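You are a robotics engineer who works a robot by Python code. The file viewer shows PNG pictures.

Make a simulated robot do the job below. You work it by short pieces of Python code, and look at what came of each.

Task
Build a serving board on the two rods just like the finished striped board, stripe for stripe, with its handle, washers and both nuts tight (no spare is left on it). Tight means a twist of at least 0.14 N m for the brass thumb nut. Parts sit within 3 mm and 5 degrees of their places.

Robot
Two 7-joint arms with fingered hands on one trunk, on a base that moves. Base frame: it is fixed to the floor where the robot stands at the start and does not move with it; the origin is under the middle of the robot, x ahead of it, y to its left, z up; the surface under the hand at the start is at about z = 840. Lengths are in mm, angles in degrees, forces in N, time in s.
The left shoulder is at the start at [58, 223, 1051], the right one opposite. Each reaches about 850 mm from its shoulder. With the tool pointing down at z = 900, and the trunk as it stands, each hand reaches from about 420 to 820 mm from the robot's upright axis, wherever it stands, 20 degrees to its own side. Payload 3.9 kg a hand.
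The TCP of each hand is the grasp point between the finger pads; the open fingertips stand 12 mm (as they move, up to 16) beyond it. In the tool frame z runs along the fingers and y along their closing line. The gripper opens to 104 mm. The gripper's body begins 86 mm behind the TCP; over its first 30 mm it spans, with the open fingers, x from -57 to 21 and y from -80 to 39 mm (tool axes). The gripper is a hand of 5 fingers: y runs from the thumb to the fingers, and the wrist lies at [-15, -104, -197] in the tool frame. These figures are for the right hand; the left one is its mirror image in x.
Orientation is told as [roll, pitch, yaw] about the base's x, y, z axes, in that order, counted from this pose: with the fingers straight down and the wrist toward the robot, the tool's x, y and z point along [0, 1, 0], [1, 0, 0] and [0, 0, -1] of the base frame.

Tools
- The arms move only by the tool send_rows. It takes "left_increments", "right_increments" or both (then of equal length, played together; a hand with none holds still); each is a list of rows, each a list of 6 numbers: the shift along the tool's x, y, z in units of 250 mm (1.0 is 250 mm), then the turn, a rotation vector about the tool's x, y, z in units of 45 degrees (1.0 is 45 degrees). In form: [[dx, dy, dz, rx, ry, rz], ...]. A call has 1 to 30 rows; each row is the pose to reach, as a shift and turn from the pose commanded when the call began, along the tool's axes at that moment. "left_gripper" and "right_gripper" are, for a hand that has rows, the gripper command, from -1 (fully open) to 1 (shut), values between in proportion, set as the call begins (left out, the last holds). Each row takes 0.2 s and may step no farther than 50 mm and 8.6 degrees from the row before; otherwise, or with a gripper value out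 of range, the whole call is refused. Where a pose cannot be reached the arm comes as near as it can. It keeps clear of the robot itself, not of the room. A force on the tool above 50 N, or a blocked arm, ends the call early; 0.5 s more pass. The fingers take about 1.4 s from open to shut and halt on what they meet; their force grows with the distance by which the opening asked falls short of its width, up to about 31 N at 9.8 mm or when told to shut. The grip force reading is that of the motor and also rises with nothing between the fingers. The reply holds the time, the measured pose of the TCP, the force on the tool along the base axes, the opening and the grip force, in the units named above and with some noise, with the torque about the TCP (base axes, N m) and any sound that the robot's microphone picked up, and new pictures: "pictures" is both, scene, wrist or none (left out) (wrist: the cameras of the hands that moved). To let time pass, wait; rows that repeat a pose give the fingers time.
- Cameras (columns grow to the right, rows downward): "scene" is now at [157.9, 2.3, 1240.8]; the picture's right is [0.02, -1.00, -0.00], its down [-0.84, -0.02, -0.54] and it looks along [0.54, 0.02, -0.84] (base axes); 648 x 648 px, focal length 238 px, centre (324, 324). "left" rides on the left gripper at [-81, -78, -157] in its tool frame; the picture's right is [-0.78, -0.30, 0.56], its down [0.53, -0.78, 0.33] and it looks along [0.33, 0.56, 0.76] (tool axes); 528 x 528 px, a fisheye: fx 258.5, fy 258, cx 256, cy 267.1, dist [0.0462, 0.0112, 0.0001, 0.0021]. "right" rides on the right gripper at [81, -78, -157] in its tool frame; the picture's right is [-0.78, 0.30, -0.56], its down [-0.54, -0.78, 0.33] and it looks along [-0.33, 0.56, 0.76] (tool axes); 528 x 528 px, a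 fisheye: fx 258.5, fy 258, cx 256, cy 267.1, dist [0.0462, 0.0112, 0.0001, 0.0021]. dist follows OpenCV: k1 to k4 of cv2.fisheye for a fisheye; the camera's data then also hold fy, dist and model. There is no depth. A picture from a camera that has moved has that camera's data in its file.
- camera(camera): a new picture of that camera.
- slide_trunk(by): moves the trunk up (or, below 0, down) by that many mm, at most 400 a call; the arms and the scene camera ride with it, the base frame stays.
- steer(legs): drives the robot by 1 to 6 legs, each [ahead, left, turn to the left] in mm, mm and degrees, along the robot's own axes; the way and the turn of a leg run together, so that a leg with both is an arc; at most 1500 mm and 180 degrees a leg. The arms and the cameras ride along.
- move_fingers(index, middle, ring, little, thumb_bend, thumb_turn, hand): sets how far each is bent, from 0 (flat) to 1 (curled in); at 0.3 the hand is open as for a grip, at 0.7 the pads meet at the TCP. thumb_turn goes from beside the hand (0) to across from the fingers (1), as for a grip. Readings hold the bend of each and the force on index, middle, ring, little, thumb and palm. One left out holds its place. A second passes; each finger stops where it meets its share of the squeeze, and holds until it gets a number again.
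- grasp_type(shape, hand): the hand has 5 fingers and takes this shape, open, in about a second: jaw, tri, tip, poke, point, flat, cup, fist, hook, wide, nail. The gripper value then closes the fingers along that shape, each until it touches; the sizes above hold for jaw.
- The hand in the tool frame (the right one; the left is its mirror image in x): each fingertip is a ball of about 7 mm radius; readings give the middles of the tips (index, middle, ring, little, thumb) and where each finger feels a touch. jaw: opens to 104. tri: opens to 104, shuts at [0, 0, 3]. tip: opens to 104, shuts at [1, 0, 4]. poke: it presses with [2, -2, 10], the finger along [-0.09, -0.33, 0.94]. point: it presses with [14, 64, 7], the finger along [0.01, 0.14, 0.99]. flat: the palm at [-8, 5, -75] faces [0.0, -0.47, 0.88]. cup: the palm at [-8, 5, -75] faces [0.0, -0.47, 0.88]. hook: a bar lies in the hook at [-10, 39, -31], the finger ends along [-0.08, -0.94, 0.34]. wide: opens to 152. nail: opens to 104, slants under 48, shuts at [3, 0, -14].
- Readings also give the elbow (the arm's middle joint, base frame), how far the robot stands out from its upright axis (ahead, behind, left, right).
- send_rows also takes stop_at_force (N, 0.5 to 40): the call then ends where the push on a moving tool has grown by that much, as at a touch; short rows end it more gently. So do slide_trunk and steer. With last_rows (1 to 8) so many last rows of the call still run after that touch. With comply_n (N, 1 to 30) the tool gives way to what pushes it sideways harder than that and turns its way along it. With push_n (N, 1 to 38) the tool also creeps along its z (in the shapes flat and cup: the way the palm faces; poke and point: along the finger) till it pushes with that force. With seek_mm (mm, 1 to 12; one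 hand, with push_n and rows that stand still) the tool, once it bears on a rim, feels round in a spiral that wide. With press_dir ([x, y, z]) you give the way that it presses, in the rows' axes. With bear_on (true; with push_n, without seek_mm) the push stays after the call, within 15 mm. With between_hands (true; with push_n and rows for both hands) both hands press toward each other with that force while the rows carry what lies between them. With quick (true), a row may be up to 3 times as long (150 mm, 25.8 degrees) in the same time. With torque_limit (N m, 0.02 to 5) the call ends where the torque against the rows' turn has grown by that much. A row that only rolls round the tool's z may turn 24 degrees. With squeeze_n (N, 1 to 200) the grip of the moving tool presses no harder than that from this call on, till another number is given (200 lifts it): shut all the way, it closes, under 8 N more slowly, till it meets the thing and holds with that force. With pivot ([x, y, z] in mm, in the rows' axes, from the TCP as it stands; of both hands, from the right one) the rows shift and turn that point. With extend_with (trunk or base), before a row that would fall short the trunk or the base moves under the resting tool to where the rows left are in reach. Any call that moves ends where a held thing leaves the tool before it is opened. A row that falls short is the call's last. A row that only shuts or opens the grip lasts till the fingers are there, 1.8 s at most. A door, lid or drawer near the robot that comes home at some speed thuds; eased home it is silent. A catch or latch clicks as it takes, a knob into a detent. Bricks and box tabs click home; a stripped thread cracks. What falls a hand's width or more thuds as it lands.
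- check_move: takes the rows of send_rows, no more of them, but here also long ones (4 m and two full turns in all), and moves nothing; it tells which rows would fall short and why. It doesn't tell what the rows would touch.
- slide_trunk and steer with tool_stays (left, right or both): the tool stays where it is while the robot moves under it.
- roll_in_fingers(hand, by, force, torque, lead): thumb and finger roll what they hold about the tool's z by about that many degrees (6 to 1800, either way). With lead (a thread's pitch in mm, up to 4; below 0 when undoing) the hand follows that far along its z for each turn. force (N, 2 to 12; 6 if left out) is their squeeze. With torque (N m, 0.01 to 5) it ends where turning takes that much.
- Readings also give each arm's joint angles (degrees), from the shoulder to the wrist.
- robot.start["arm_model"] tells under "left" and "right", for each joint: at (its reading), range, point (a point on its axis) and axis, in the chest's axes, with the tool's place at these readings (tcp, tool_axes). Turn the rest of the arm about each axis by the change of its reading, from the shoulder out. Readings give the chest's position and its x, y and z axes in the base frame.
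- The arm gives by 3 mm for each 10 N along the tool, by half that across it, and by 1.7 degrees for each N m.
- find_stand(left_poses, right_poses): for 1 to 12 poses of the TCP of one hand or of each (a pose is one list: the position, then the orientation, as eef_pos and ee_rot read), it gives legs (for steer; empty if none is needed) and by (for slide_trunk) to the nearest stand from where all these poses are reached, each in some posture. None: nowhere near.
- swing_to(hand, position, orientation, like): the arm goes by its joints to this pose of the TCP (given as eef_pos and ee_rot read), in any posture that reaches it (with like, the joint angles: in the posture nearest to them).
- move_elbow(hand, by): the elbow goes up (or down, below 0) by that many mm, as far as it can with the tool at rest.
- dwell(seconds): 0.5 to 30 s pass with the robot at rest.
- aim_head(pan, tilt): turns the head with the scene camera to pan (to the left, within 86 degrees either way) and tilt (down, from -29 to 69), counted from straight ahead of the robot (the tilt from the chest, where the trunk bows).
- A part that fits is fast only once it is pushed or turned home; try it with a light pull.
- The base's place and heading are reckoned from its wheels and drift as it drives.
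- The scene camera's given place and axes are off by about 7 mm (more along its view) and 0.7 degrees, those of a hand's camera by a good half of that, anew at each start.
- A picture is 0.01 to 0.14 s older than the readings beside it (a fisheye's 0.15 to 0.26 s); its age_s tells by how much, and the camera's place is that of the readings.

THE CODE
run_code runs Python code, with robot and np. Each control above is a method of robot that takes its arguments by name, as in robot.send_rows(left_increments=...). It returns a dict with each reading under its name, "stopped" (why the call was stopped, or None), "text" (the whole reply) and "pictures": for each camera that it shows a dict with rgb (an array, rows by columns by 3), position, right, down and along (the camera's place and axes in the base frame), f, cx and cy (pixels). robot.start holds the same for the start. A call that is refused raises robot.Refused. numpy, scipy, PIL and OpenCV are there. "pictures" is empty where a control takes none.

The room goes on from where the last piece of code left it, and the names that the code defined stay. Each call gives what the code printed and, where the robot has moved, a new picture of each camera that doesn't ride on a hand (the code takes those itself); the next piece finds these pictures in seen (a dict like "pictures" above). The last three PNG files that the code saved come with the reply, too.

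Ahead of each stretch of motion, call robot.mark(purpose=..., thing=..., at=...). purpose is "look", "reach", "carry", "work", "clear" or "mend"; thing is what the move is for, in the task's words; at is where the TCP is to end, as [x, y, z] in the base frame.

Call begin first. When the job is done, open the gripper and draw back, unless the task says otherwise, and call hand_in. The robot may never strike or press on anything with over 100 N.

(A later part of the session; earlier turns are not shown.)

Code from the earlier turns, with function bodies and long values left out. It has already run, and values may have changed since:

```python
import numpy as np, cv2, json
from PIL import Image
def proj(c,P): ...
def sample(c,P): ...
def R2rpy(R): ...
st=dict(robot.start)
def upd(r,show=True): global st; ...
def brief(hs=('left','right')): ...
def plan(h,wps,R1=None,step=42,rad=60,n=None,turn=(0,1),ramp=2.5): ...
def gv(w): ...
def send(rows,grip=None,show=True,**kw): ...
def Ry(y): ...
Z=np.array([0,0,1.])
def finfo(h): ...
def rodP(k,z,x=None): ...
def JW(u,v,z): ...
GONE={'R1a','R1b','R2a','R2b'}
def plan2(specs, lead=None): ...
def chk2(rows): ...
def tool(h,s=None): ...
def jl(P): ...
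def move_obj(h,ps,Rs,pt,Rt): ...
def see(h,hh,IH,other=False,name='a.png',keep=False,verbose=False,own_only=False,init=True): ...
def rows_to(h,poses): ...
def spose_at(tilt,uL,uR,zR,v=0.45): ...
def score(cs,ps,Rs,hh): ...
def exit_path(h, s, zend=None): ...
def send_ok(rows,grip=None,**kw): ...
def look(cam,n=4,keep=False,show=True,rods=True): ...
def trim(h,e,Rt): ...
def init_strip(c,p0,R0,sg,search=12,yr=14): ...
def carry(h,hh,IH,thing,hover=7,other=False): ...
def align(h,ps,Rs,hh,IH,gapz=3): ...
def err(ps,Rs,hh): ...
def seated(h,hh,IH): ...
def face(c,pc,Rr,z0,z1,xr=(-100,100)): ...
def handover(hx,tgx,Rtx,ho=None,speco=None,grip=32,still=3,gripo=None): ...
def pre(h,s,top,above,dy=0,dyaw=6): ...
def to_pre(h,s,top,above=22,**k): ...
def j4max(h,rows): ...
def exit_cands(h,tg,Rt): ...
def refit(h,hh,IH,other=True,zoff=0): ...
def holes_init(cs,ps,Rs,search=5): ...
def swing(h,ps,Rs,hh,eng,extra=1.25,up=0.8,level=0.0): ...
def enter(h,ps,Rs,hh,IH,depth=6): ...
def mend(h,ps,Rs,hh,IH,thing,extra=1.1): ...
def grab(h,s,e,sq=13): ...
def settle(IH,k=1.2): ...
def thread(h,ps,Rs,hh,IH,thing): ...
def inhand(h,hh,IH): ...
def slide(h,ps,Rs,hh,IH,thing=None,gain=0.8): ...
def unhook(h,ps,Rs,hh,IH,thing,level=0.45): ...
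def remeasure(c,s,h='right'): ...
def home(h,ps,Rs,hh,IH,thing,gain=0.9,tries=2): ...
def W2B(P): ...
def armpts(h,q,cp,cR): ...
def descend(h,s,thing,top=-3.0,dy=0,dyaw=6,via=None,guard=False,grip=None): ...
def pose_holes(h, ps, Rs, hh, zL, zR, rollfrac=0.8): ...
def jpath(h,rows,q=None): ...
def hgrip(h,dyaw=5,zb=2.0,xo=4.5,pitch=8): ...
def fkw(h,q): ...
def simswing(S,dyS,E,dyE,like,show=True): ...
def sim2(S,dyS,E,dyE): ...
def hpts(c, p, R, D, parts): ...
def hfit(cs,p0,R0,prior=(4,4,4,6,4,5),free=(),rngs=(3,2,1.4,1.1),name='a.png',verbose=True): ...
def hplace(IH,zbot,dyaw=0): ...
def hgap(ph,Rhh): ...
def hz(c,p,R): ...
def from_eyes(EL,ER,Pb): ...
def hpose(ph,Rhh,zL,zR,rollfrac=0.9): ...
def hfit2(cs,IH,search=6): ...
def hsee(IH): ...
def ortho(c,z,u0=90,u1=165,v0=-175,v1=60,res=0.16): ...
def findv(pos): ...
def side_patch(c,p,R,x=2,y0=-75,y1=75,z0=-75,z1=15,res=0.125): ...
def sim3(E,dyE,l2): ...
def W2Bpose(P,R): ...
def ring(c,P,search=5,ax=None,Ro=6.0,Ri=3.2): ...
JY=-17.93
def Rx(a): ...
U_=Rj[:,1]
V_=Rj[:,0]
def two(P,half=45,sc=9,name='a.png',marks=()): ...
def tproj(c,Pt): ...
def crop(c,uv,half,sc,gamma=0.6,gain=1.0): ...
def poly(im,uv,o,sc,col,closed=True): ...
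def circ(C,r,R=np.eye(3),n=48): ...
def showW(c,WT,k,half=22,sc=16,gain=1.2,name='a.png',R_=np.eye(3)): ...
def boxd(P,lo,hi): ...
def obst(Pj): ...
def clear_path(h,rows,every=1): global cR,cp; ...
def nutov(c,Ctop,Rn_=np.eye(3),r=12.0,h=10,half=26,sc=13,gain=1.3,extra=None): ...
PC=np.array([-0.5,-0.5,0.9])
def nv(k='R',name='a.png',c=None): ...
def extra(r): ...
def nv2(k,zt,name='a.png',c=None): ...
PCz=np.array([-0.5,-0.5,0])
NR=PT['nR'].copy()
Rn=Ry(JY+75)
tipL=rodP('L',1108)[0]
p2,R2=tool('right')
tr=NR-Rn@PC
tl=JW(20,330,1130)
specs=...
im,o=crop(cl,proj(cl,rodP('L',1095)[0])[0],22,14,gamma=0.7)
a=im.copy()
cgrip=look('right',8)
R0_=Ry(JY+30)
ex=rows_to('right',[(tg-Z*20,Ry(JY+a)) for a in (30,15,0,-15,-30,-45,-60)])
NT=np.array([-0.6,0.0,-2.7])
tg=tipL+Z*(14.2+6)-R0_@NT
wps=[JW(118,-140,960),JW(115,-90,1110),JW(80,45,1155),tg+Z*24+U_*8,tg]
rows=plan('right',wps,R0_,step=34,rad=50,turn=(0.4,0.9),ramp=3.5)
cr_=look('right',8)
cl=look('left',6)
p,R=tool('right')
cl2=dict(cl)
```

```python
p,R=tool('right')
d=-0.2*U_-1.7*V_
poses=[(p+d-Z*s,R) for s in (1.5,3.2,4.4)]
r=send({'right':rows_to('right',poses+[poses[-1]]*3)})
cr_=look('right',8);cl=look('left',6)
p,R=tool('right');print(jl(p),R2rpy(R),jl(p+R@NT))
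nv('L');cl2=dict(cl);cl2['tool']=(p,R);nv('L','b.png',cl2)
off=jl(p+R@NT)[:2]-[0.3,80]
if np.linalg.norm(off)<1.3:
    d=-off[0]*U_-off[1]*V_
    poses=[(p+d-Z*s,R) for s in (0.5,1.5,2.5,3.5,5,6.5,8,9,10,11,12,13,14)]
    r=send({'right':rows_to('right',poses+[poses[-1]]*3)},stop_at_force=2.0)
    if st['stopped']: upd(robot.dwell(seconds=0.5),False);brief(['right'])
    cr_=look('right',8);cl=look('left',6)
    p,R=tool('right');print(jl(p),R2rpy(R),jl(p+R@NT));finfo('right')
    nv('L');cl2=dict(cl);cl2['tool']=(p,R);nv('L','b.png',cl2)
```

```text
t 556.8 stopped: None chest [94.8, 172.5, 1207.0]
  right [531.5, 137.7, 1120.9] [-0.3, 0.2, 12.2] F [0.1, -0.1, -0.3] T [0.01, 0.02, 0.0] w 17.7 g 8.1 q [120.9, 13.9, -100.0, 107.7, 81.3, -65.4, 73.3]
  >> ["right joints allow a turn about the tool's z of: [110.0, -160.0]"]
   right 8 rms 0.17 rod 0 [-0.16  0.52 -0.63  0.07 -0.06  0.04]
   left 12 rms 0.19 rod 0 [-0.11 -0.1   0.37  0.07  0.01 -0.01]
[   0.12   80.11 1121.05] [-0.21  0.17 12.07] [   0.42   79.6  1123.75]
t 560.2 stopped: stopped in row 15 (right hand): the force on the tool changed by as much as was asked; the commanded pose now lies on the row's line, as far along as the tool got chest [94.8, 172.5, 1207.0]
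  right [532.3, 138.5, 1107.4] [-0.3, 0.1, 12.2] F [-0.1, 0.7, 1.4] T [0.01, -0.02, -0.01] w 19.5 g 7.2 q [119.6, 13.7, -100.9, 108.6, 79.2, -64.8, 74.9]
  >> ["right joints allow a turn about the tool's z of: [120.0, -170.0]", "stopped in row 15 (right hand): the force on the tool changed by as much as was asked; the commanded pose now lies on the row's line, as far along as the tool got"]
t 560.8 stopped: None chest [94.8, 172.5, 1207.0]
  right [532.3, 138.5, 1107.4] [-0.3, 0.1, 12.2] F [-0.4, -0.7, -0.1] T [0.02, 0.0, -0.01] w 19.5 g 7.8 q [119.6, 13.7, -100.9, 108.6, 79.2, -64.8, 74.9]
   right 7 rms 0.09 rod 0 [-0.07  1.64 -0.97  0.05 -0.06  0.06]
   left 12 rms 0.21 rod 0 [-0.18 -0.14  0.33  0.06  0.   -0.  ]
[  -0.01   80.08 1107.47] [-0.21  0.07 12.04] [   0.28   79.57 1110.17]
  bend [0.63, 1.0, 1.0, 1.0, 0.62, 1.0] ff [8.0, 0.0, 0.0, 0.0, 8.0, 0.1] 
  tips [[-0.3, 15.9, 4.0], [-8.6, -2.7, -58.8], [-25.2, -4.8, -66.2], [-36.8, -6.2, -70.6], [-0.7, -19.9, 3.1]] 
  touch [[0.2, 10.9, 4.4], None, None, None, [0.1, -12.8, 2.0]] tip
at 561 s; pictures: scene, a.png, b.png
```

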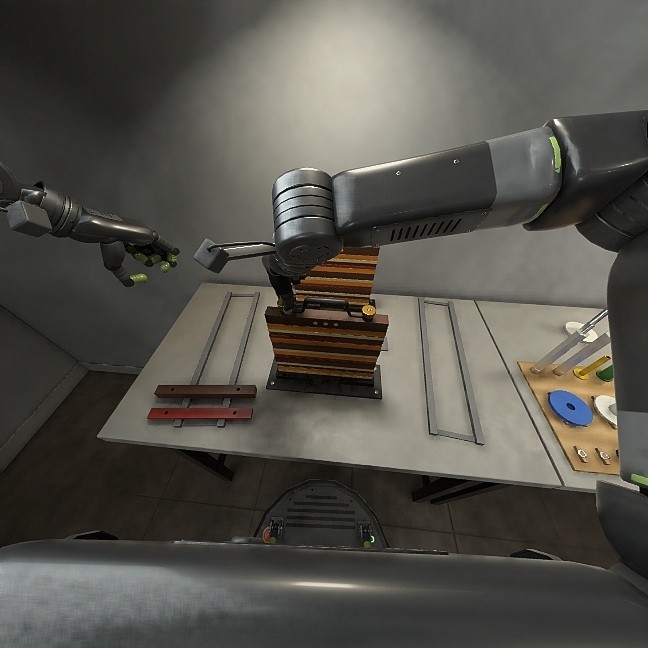

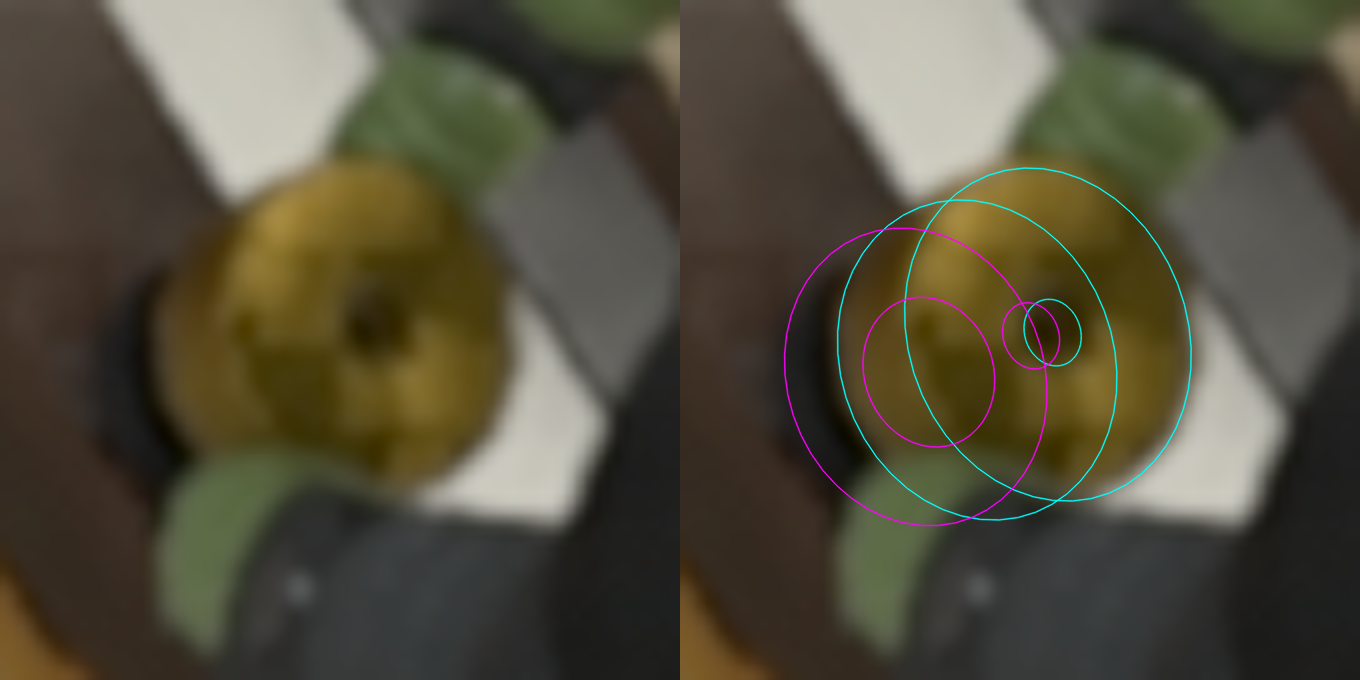

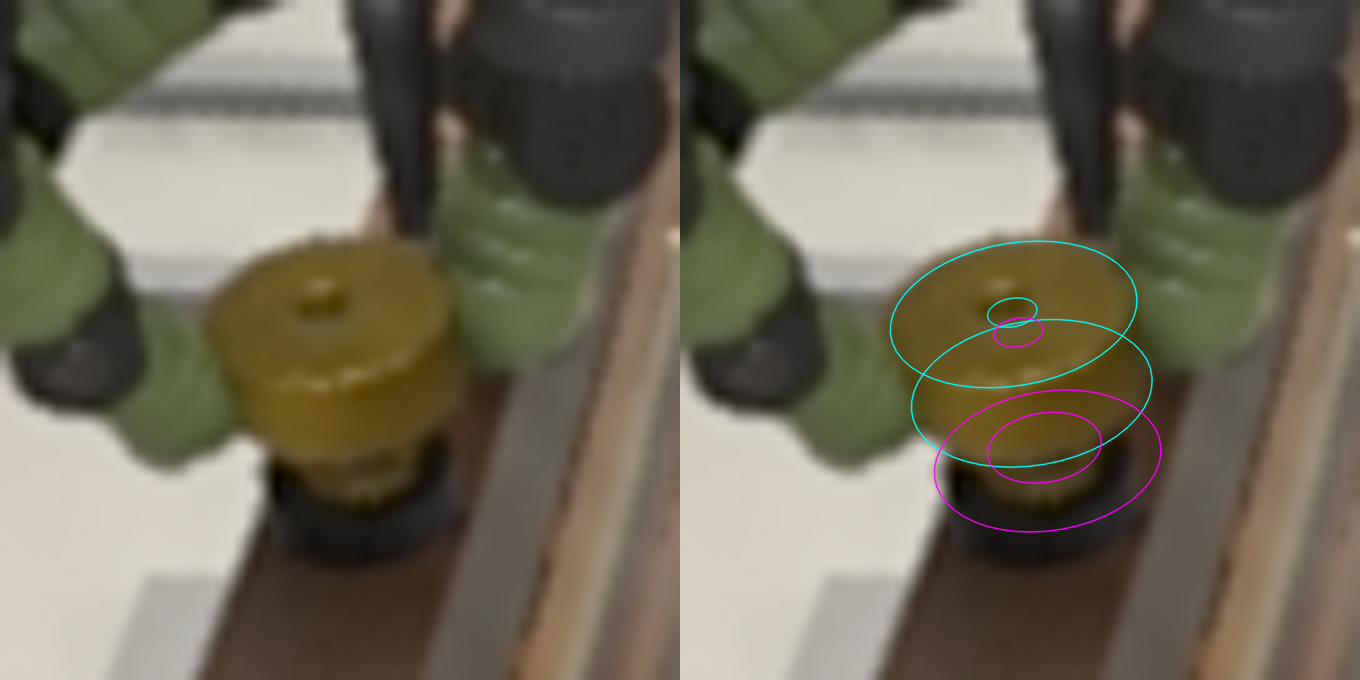

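```python
p,R=tool('right')
robot.mark(purpose='work',thing='brass thumb nut on the left rod',at=(p-4*Z).round(0).tolist())
r=upd(robot.roll_in_fingers(hand='right',by=1100,lead=1.0),False);brief(['right']);print(extra(r));finfo('right')
cr_=look('right',8);cl=look('left',6)
p,R=tool('right');print(jl(p),R2rpy(R),jl(p+R@NT))
nv2('L',1107.3);nv2('L',1107.3,'b.png',cl)
```

```text
t 616.2 stopped: it turns too hard, or the strokes slip, at about 0.18 N m chest [94.8, 172.6, 1207.0]
  right [531.6, 138.2, 1103.8] [-0.3, 0.2, 12.2] F [-0.6, -0.6, 1.0] T [-0.02, -0.04, 0.01] w 28.4 g 0.1 q [119.3, 13.7, -101.1, 108.7, 78.7, -64.7, 75.1]
['fingers rolled: 1092.0', 'strokes: 28', 'stopped: it turns too hard, or the strokes slip, at about 0.18 N m']
  bend [0.6, 0.96, 0.97, 0.99, 0.6, 1.0] ff [0.0, 0.0, 0.0, 0.0, 0.1, 0.1] 
  tips [[4.8, 20.0, 3.7], [-8.6, -2.8, -51.1], [-25.6, -6.0, -59.4], [-37.2, -7.5, -64.8], [-5.4, -22.0, 3.4]] 
  touch None tip
   right 8 rms 0.19 rod 0 [ 0.7   1.34 -0.42  0.09 -0.03  0.07]
   left 12 rms 0.19 rod 0 [ 0.25 -0.34  0.43  0.05  0.02  0.02]
[   0.52   79.49 1104.06] [-0.21  0.12 12.05] [   0.82   78.98 1106.76]
at 616 s; pictures: scene, a.png, b.png
```

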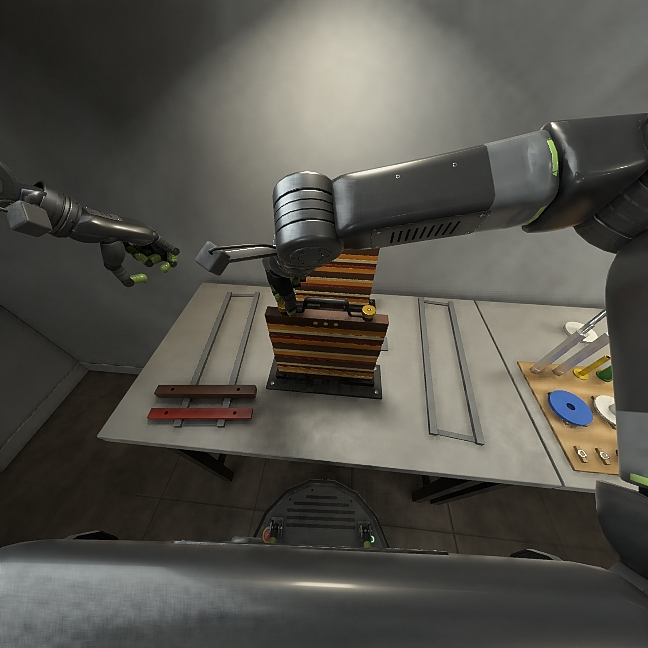

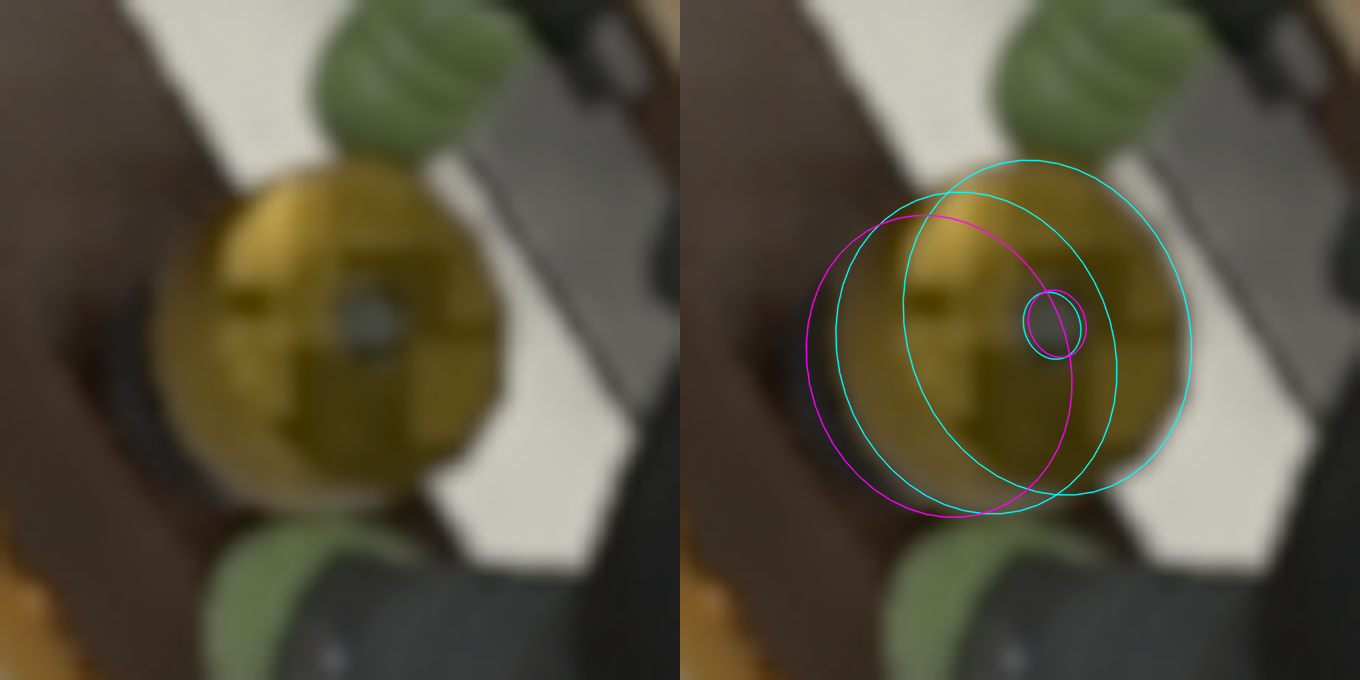

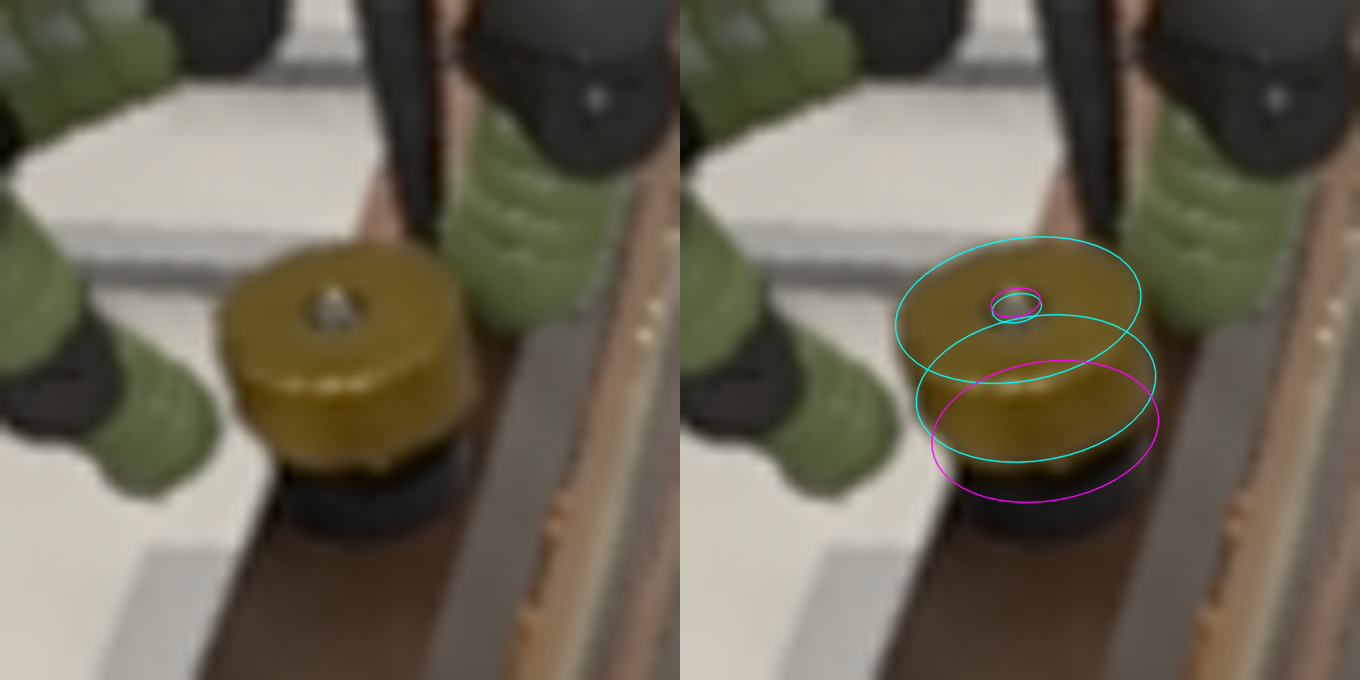

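```python
row=[1.0/250,0.3/250,-0.4/250,0,0,0]
r=send({'right':[row]*5},{'right':1},squeeze_n=22)
finfo('right');T0=np.array(st['right_torque']);F0=np.array(st['right_wrist_force'])
if np.linalg.norm(F0)<8:
    rows=[[0,0,0,0,0,a/45] for a in np.arange(1,29)*2.2]
    r=send({'right':rows},torque_limit=float(np.clip(0.2-T0[2],0.12,0.22)))
    finfo('right')
    r=upd(robot.dwell(seconds=0.6),False);brief(['right'])
cr_=look('right',8);cl=look('left',6);nv2('L',1107.3);nv2('L',1107.3,'b.png',cl)
```

```text
t 617.7 stopped: None chest [94.7, 172.3, 1207.0]
  right [530.8, 139.2, 1104.2] [-0.2, 0.1, 12.3] F [-0.5, -0.4, -0.2] T [0.04, -0.02, 0.0] w 18.4 g 22.2 q [119.3, 13.5, -101.1, 108.8, 78.6, -64.7, 75.4]
  >> ["right joints allow a turn about the tool's z of: [120.0, -170.0]"]
  bend [0.63, 0.97, 0.99, 1.0, 0.62, 1.0] ff [19.4, 0.0, 0.1, 0.0, 20.3, 0.0] 
  tips [[0.0, 16.3, 3.7], [-9.4, -3.4, -53.6], [-24.7, -7.5, -61.7], [-35.8, -8.1, -66.9], [-1.0, -17.1, 2.0]] 
  touch [[-0.5, 12.9, 4.1], None, None, None, [-0.6, -11.4, 1.4]] tip
t 620.8 stopped: stopped in row 9 (right hand): the torque grew by the amount asked; the commanded pose is now the measured one chest [94.6, 172.3, 1207.0]
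  right [531.9, 138.8, 1104.4] [-0.3, 0.0, -4.2] F [-1.9, -3.5, 0.4] T [0.0, -0.05, 0.09] w 19.2 g 22.3 q [121.2, 8.6, -101.8, 107.2, 78.9, -73.9, 92.2]
  >> ["right joints allow a turn about the tool's z of: [100.0, -190.0]", 'stopped in row 9 (right hand): the torque grew by the amount asked; the commanded pose is now the measured one']
  bend [0.63, 1.0, 1.0, 1.0, 0.62, 1.0] ff [18.6, 0.1, 0.1, 0.1, 21.1, 0.0] 
  tips [[5.1, 16.1, 3.4], [-9.4, -2.6, -58.7], [-24.5, -4.1, -66.2], [-37.3, -5.1, -71.3], [-1.0, -17.1, 2.0]] 
  touch [[3.0, 12.3, 3.5], None, None, None, [-0.4, -12.7, 2.3]] tip
t 621.4 stopped: None chest [94.6, 172.2, 1207.0]
  right [530.7, 138.5, 1104.1] [-0.2, 0.1, -3.9] F [-0.5, 1.0, 0.3] T [0.01, -0.01, 0.28] w 18.6 g 21.7 q [121.2, 8.5, -101.8, 107.1, 78.9, -73.8, 92.1]
   right 6 rms 0.20 rod 0 [ 0.19  0.75  0.93 -0.01  0.05  0.28]
   left 12 rms 0.21 rod 0 [-0.18 -0.19  0.15  0.05 -0.01 -0.01]
at 621 s; pictures: scene, a.png, b.png
```

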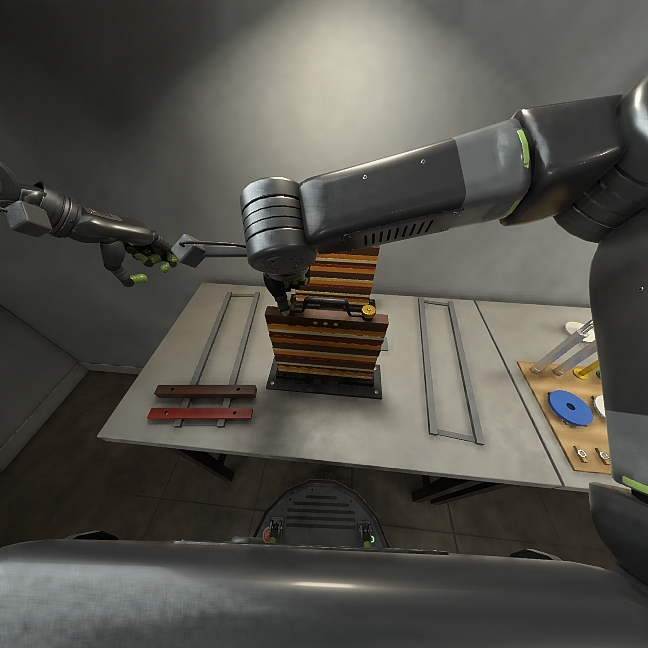

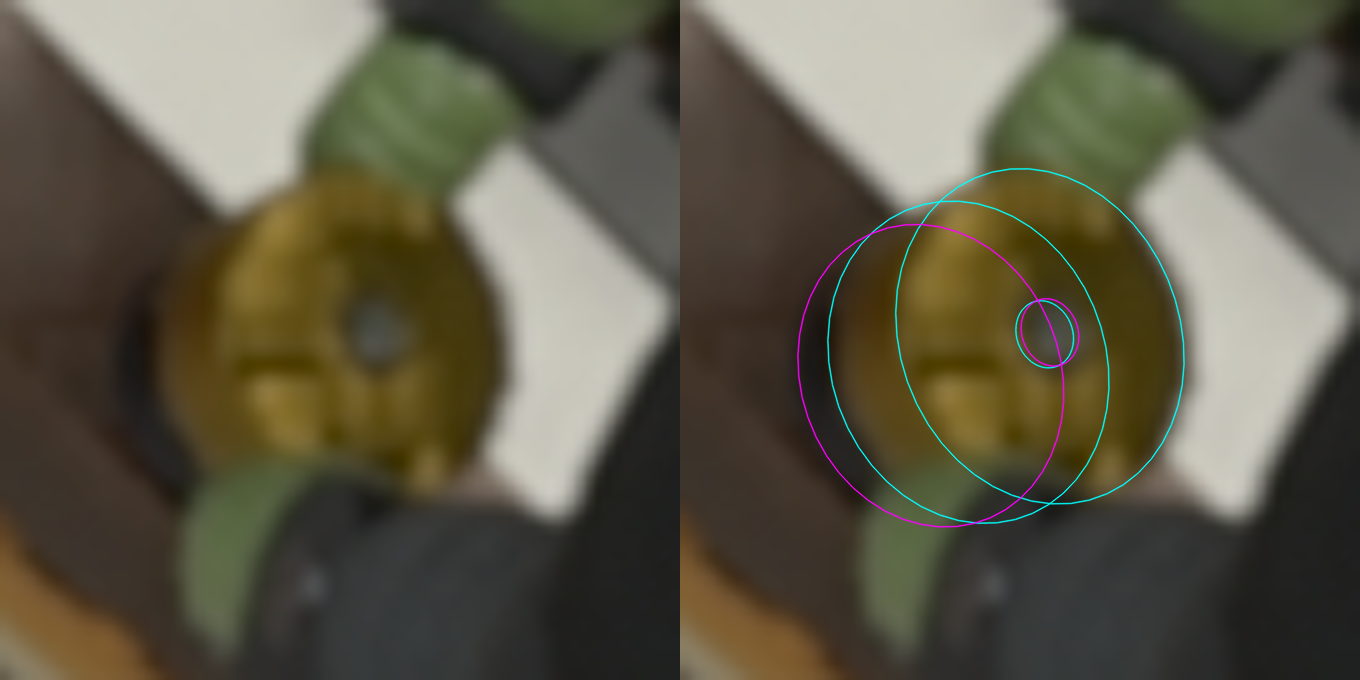

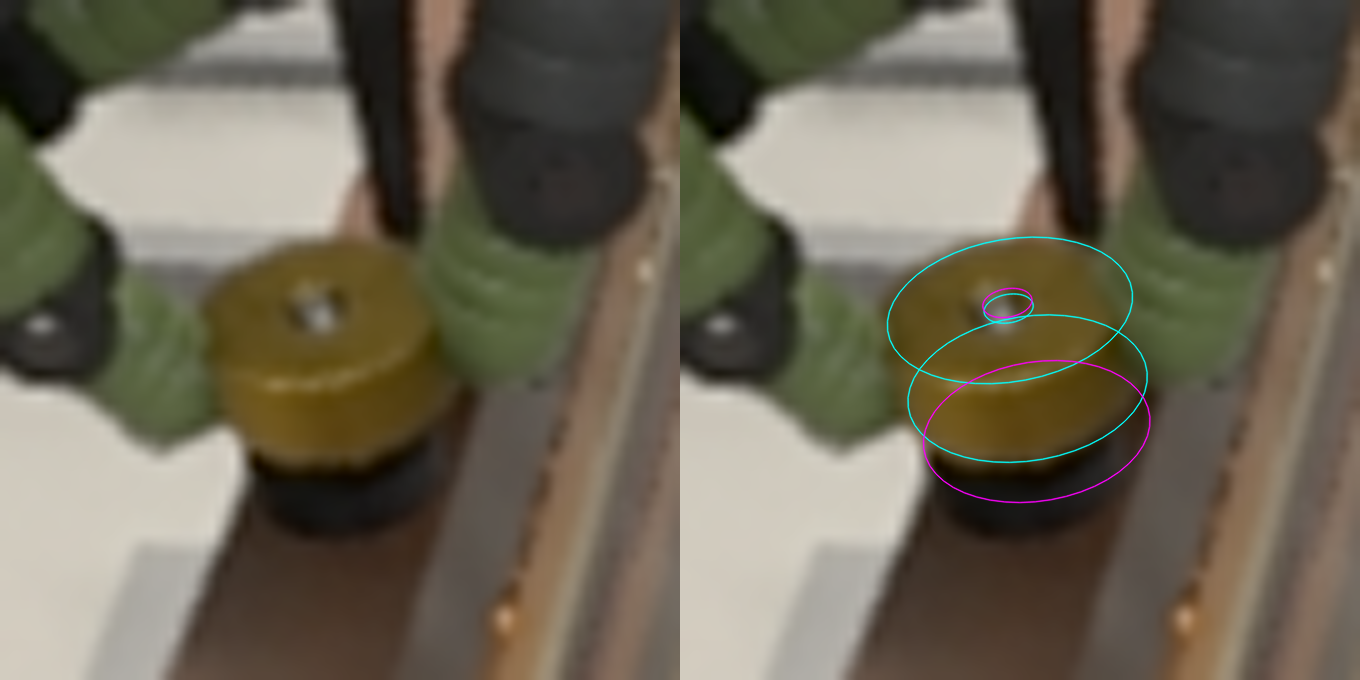

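```python
p,R=tool('right')
Rc=Ry(JY+15)
tg=rodP('R',1104.6)[0]-Rc@PCz
rows=[[0]*6]*3+plan('right',[p+Z*38,tg+Z*38,tg],Rc,step=26,rad=25)
robot.mark(purpose='reach',thing='brass thumb nut on the right rod',at=tg.round(0).tolist())
print(len(rows));clear_path('right',rows,3)
r=send_ok({'right':rows+[rows[-1]]*3},{'right':gv(40)})
finfo('right')
cr_=look('right',8)
p,R=tool('right');nt=R.T@(rodP('R',1107.4)[0]-p);print(jl(p),R2rpy(R),nt)
nv2('R',1107.4)
```

```text
14
[   0.   80. 1103.] q [ 121.    9. -102.  107.   79.  -74.   92.] e0.0 fore 195 cam 178 body 49 elbow [ -87. -255. 1366.]
[   0.   80. 1110.] q [ 122.    9. -101.  107.   80.  -74.   91.] e0.0 fore 201 cam 184 body 52 elbow [ -89. -256. 1369.]
[   0.   36. 1142.] q [125.  17. -99. 111.  83. -75.  86.] e0.0 fore 230 cam 199 body 71 elbow [-102. -304. 1380.]
[   0.  -36. 1142.] q [ 126.   31. -100.  120.   83.  -74.   81.] e0.0 fore 232 cam 193 body 68 elbow [-123. -377. 1368.]
[   0.  -79. 1112.] q [ 123.   39. -103.  126.   78.  -72.   79.] e0.0 fore 215 cam 167 body 54 elbow [-135. -419. 1344.]
t 625.8 stopped: None chest [93.1, 172.0, 1207.4]
  right [482.0, -11.0, 1104.6] [0.0, -0.1, -2.9] F [-0.4, -0.4, 0.0] T [0.02, 0.01, 0.0] w 41.1 g 0.1 q [122.7, 38.6, -104.2, 127.0, 76.4, -71.8, 81.1]
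  >> ["right joints allow a turn about the tool's z of: [140.0, -230.0]"]
  bend [0.54, 0.93, 0.95, 0.96, 0.54, 1.0] ff [0.0, 0.0, 0.0, 0.1, 0.0, 0.1] 
  tips [[-0.1, 27.0, 4.7], [-9.1, -4.3, -48.5], [-25.2, -6.9, -55.8], [-37.3, -8.7, -61.9], [-1.5, -28.7, 3.6]] 
  touch None tip
   right 7 rms 0.13 rod 0 [ 0.57  0.19  0.22 -0.09  0.02 -0.08]
[  -0.77  -77.43 1104.69] [-0.09 -0.01 -3.06] [-2.66  0.09 -2.71]
at 626 s; pictures: scene, a.png
```

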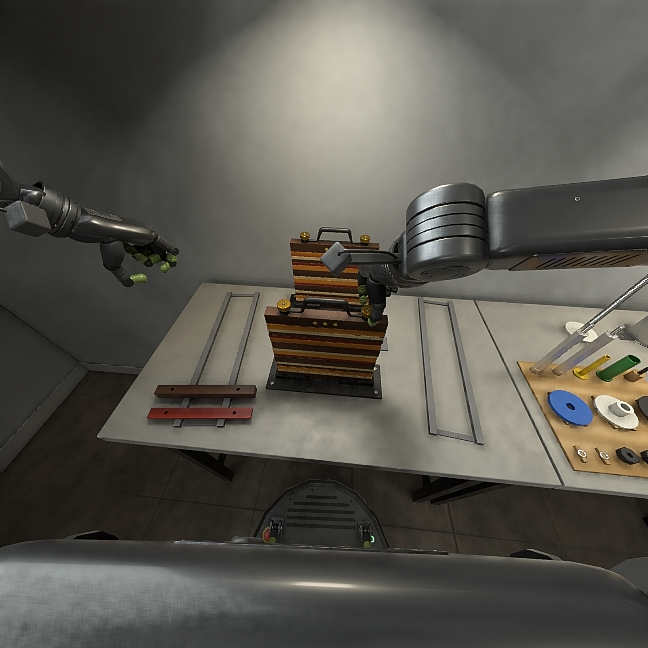

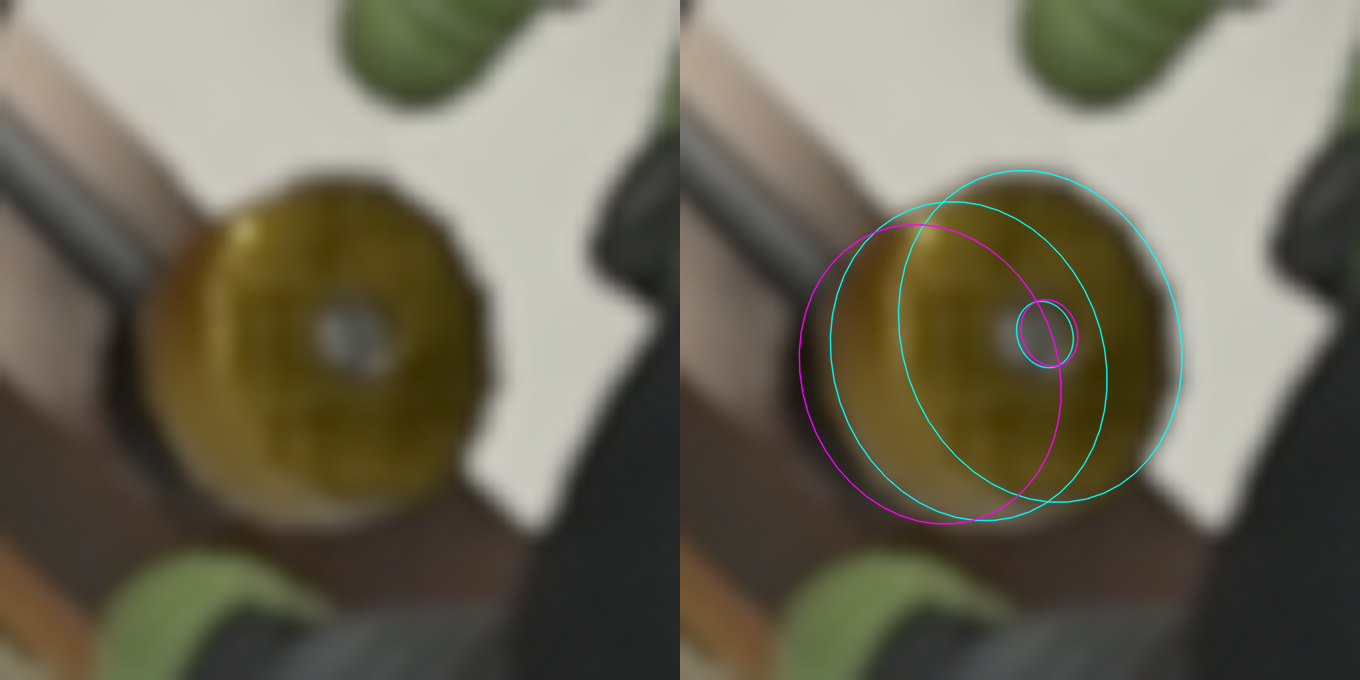

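```python
robot.mark(purpose='work',thing='brass thumb nut on the right rod',at=tg.round(0).tolist())
row=[-1.7/250,0.2/250,0,0,0,0]
r=send({'right':[row]*5},{'right':1},squeeze_n=22)
T0=np.array(st['right_torque']);F0=np.array(st['right_wrist_force']);y0=st['right_ee_rot'][2]
if np.linalg.norm(F0)<8:
    rows=[[0,0,0,0,0,a/45] for a in np.arange(1,25)*2.0]
    r=send({'right':rows},torque_limit=0.18)
    r=upd(robot.dwell(seconds=0.6),False);brief(['right']);finfo('right');print(extra(r),'turned',y0-st['right_ee_rot'][2])
```

```text
t 627.2 stopped: None chest [93.1, 171.8, 1207.4]
  right [482.2, -14.2, 1104.1] [-0.2, 0.1, -2.9] F [-1.4, -0.9, 0.3] T [-0.04, -0.03, -0.1] w 20.6 g 21.5 q [122.7, 38.9, -104.2, 127.0, 76.4, -71.8, 80.8]
  >> ["right joints allow a turn about the tool's z of: [140.0, -230.0]"]
t 631.0 stopped: stopped in row 12 (right hand): the torque grew by the amount asked; the commanded pose is now the measured one chest [93.1, 171.8, 1207.4]
  right [481.8, -14.1, 1105.3] [-0.2, 0.2, -24.1] F [-0.4, -1.8, -0.1] T [0.04, -0.05, 0.24] w 17.0 g 22.0 q [123.9, 31.2, -104.5, 125.0, 78.3, -84.4, 103.0]
  >> ["right joints allow a turn about the tool's z of: [120.0, -250.0]", 'stopped in row 12 (right hand): the torque grew by the amount asked; the commanded pose is now the measured one']
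t 631.6 stopped: None chest [93.1, 171.9, 1207.4]
  right [481.7, -14.2, 1105.3] [-0.2, 0.2, -24.1] F [-0.7, -2.2, 0.3] T [-0.02, -0.02, 0.18] w 16.9 g 22.2 q [123.9, 31.2, -104.5, 125.0, 78.4, -84.5, 103.0]
  bend [0.65, 1.0, 1.0, 1.0, 0.62, 1.0] ff [21.2, 0.0, 0.0, 0.0, 21.6, 0.1] 
  tips [[3.1, 13.7, 4.0], [-8.2, -2.8, -57.4], [-25.9, -4.2, -65.7], [-37.1, -6.4, -70.6], [-2.2, -17.9, 2.4]] 
  touch [[2.5, 10.0, 3.7], None, None, None, [-0.6, -13.7, 3.2]] tip
[] turned 21.200000000000003
at 632 s; pictures: scene
```

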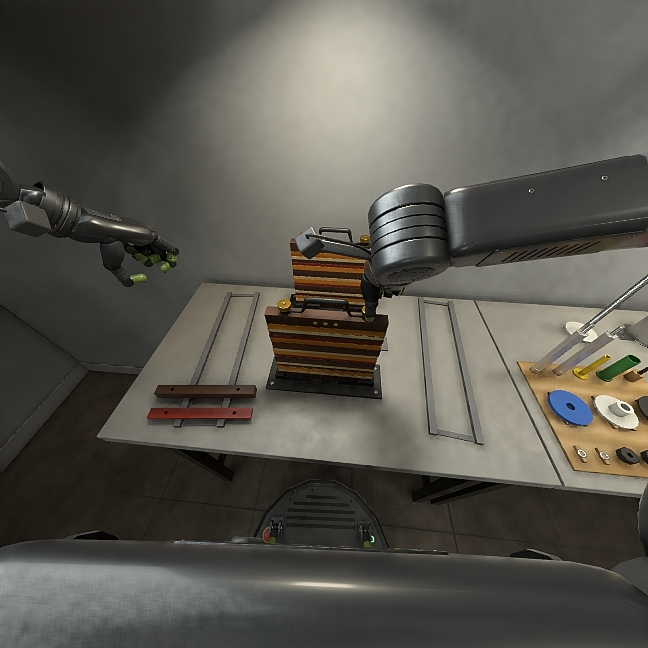

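```python
rows=[[0,0,0,0,0,a/45] for a in (1.5,3,4.5,4.5,4.5,4.5,4.5)]
r=send({'right':rows});finfo('right')
```

```text
t 633.1 stopped: None chest [93.2, 172.1, 1207.4]
  right [481.6, -14.1, 1105.4] [-0.5, 0.0, -28.3] F [-1.5, -1.4, 0.0] T [0.01, 0.0, 0.36] w 16.5 g 21.9 q [124.1, 29.5, -104.6, 124.2, 79.4, -86.9, 107.1]
  >> ["right joints allow a turn about the tool's z of: [110.0, -250.0]"]
  bend [0.64, 1.0, 1.0, 1.0, 0.62, 1.0] ff [22.8, 0.0, 0.0, 0.1, 23.7, 0.1] 
  tips [[-0.4, 14.2, 4.2], [-8.2, -2.8, -57.4], [-25.9, -4.2, -65.7], [-37.1, -6.4, -70.6], [-0.1, -18.6, 2.8]] 
  touch [[-0.4, 11.5, 3.5], None, None, None, [1.7, -13.8, 3.5]] tip
at 633 s; pictures: scene
```

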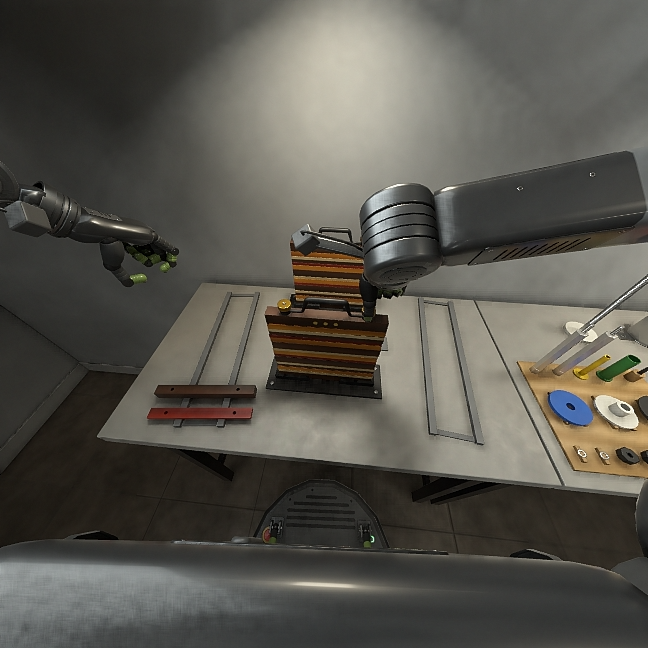

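```python
p,R=tool('right')
tg=JW(20,-280,1150)
rows=[[0]*6]*3+plan('right',[p+Z*55,tg],Ry(JY+30),step=40,rad=25,turn=(0.2,1))
clear_path('right',rows,2)
robot.mark(purpose='clear',thing='finished serving board',at=tg.round(0).tolist())
rows=rows+[rows[-1]]*2
r=send_ok({'right':rows,'left':[[0]*6]*len(rows)},{'right':-1,'left':-1},squeeze_n=200)
cr_=look('right',8);cl=look('left',8);cs=look('scene',8,rods=False)
Image.fromarray(np.hstack([cr_['rgb'],cl['rgb']]).astype(np.uint8)).save('c.png')
def face(c,u,v0=-135,v1=135,z0=835,z1=1140,res=0.4):
    vs=np.arange(v1,v0,-res);zs=np.arange(z1,z0,-res)
    G=JW(u,0,0)+vs[None,:,None]*V_+zs[:,None,None]*Z
    return (255*(np.clip(sample(c,G),0,255)/255)**0.75).astype(np.uint8)
Image.fromarray(np.hstack([face(cs,-12),face(cr_,258.5)])).save('a.png')
im,o=crop(cs,proj(cs,JW(60,0,1040))[0],100,5,gamma=0.8);Image.fromarray(im).save('b.png')
```

```text
[  -0.  -80. 1105.] q [ 124.   29. -105.  124.   79.  -87.  107.] e0.0 fore 202 cam 145 body 60 elbow [-116. -371. 1363.]
[  -0.  -80. 1105.] q [ 124.   29. -105.  124.   79.  -87.  107.] e0.0 fore 202 cam 145 body 60 elbow [-116. -371. 1363.]
[  -0.  -80. 1141.] q [ 127.   30. -102.  121.   84.  -89.  103.] e0.0 fore 233 cam 178 body 78 elbow [-127. -374. 1377.]
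[   6. -140. 1157.] q [ 128.   46. -101.  125.   84.  -83.   82.] e0.0 fore 267 cam 198 body 100 elbow [-166. -451. 1350.]
[  13. -210. 1154.] q [ 126.   63. -100.  125.   86.  -75.   52.] e0.0 fore 298 cam 222 body 123 elbow [-221. -517. 1300.]
[  19. -269. 1151.] q [ 124.   74. -100.  120.   95.  -71.   24.] e0.0 fore 341 cam 255 body 148 elbow [-264. -546. 1265.]
t 641.6 stopped: None chest [93.7, 171.3, 1204.5]
  right [438.5, -212.5, 1147.9] [0.1, -0.1, 11.4] F [0.1, 0.6, 0.2] T [0.0, -0.02, 0.01] w 98.4 g 0.0 q [123.9, 76.0, -98.7, 119.0, 96.5, -70.9, 19.5]
  left [626.1, 370.3, 1131.1] [0.4, -0.3, -52.9] F [-0.5, 0.0, 0.6] T [0.0, -0.05, -0.02] w 97.6 g 0.1 q [91.7, 74.4, -67.6, 105.3, 100.2, -74.9, -6.4]
  >> ["left joints allow a turn about the tool's z of: [150.0, -190.0]", "right joints allow a turn about the tool's z of: [160.0, -180.0]"]
   right 9 rms 0.18 rod 0 [ 0.38  0.79 -0.84  0.07 -0.01 -0.09]
   left 12 rms 0.17 rod 0 [ 0.1  -0.1   0.36  0.06  0.09  0.07]
   scene 9 rms 0.07 rod 0 [ 0.03 -0.05  0.13  0.01  0.   -0.03]
at 643 s; pictures: scene, c.png, a.png, b.png
```

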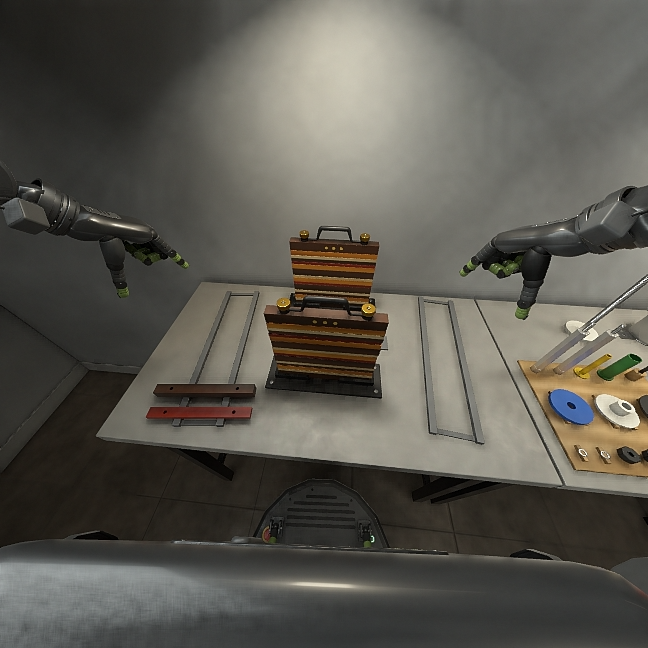

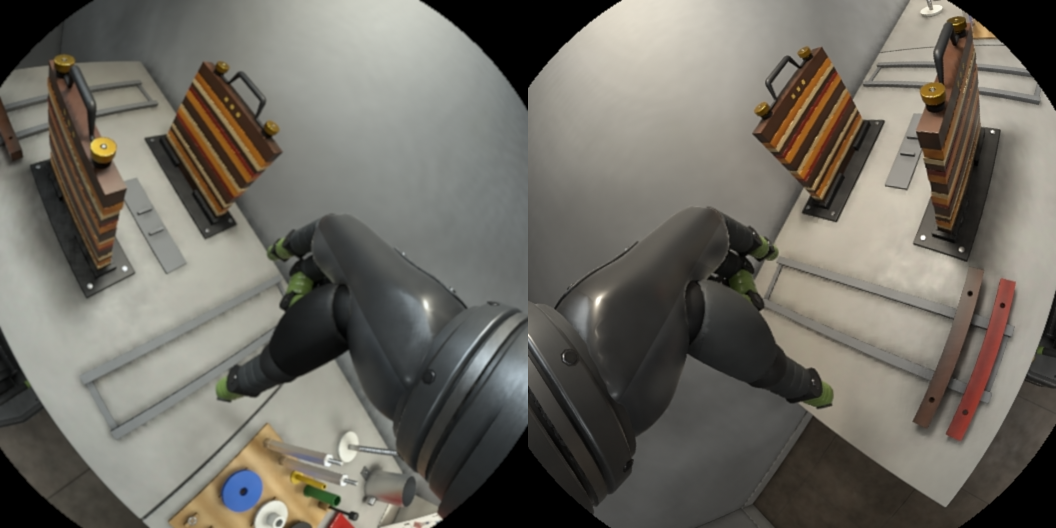

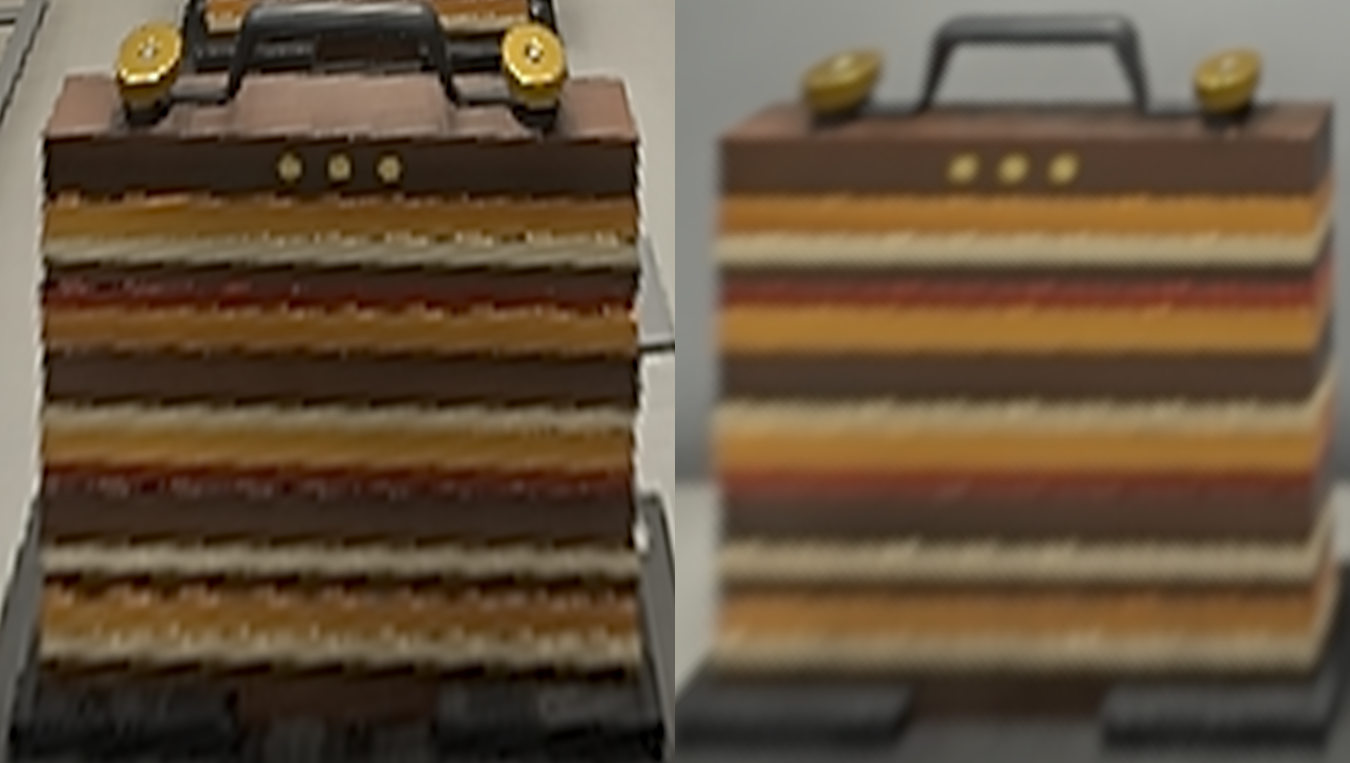

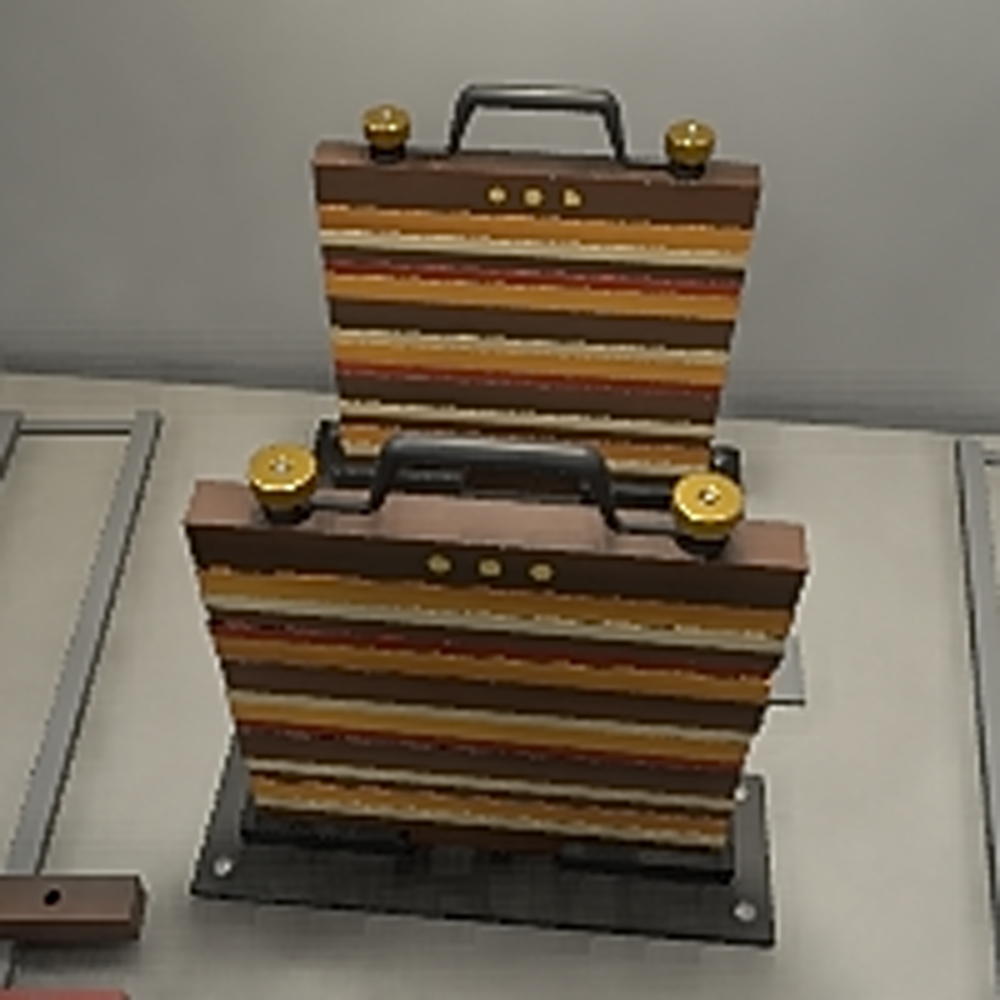

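Request:
hand_in()

```text
Handed in.
```

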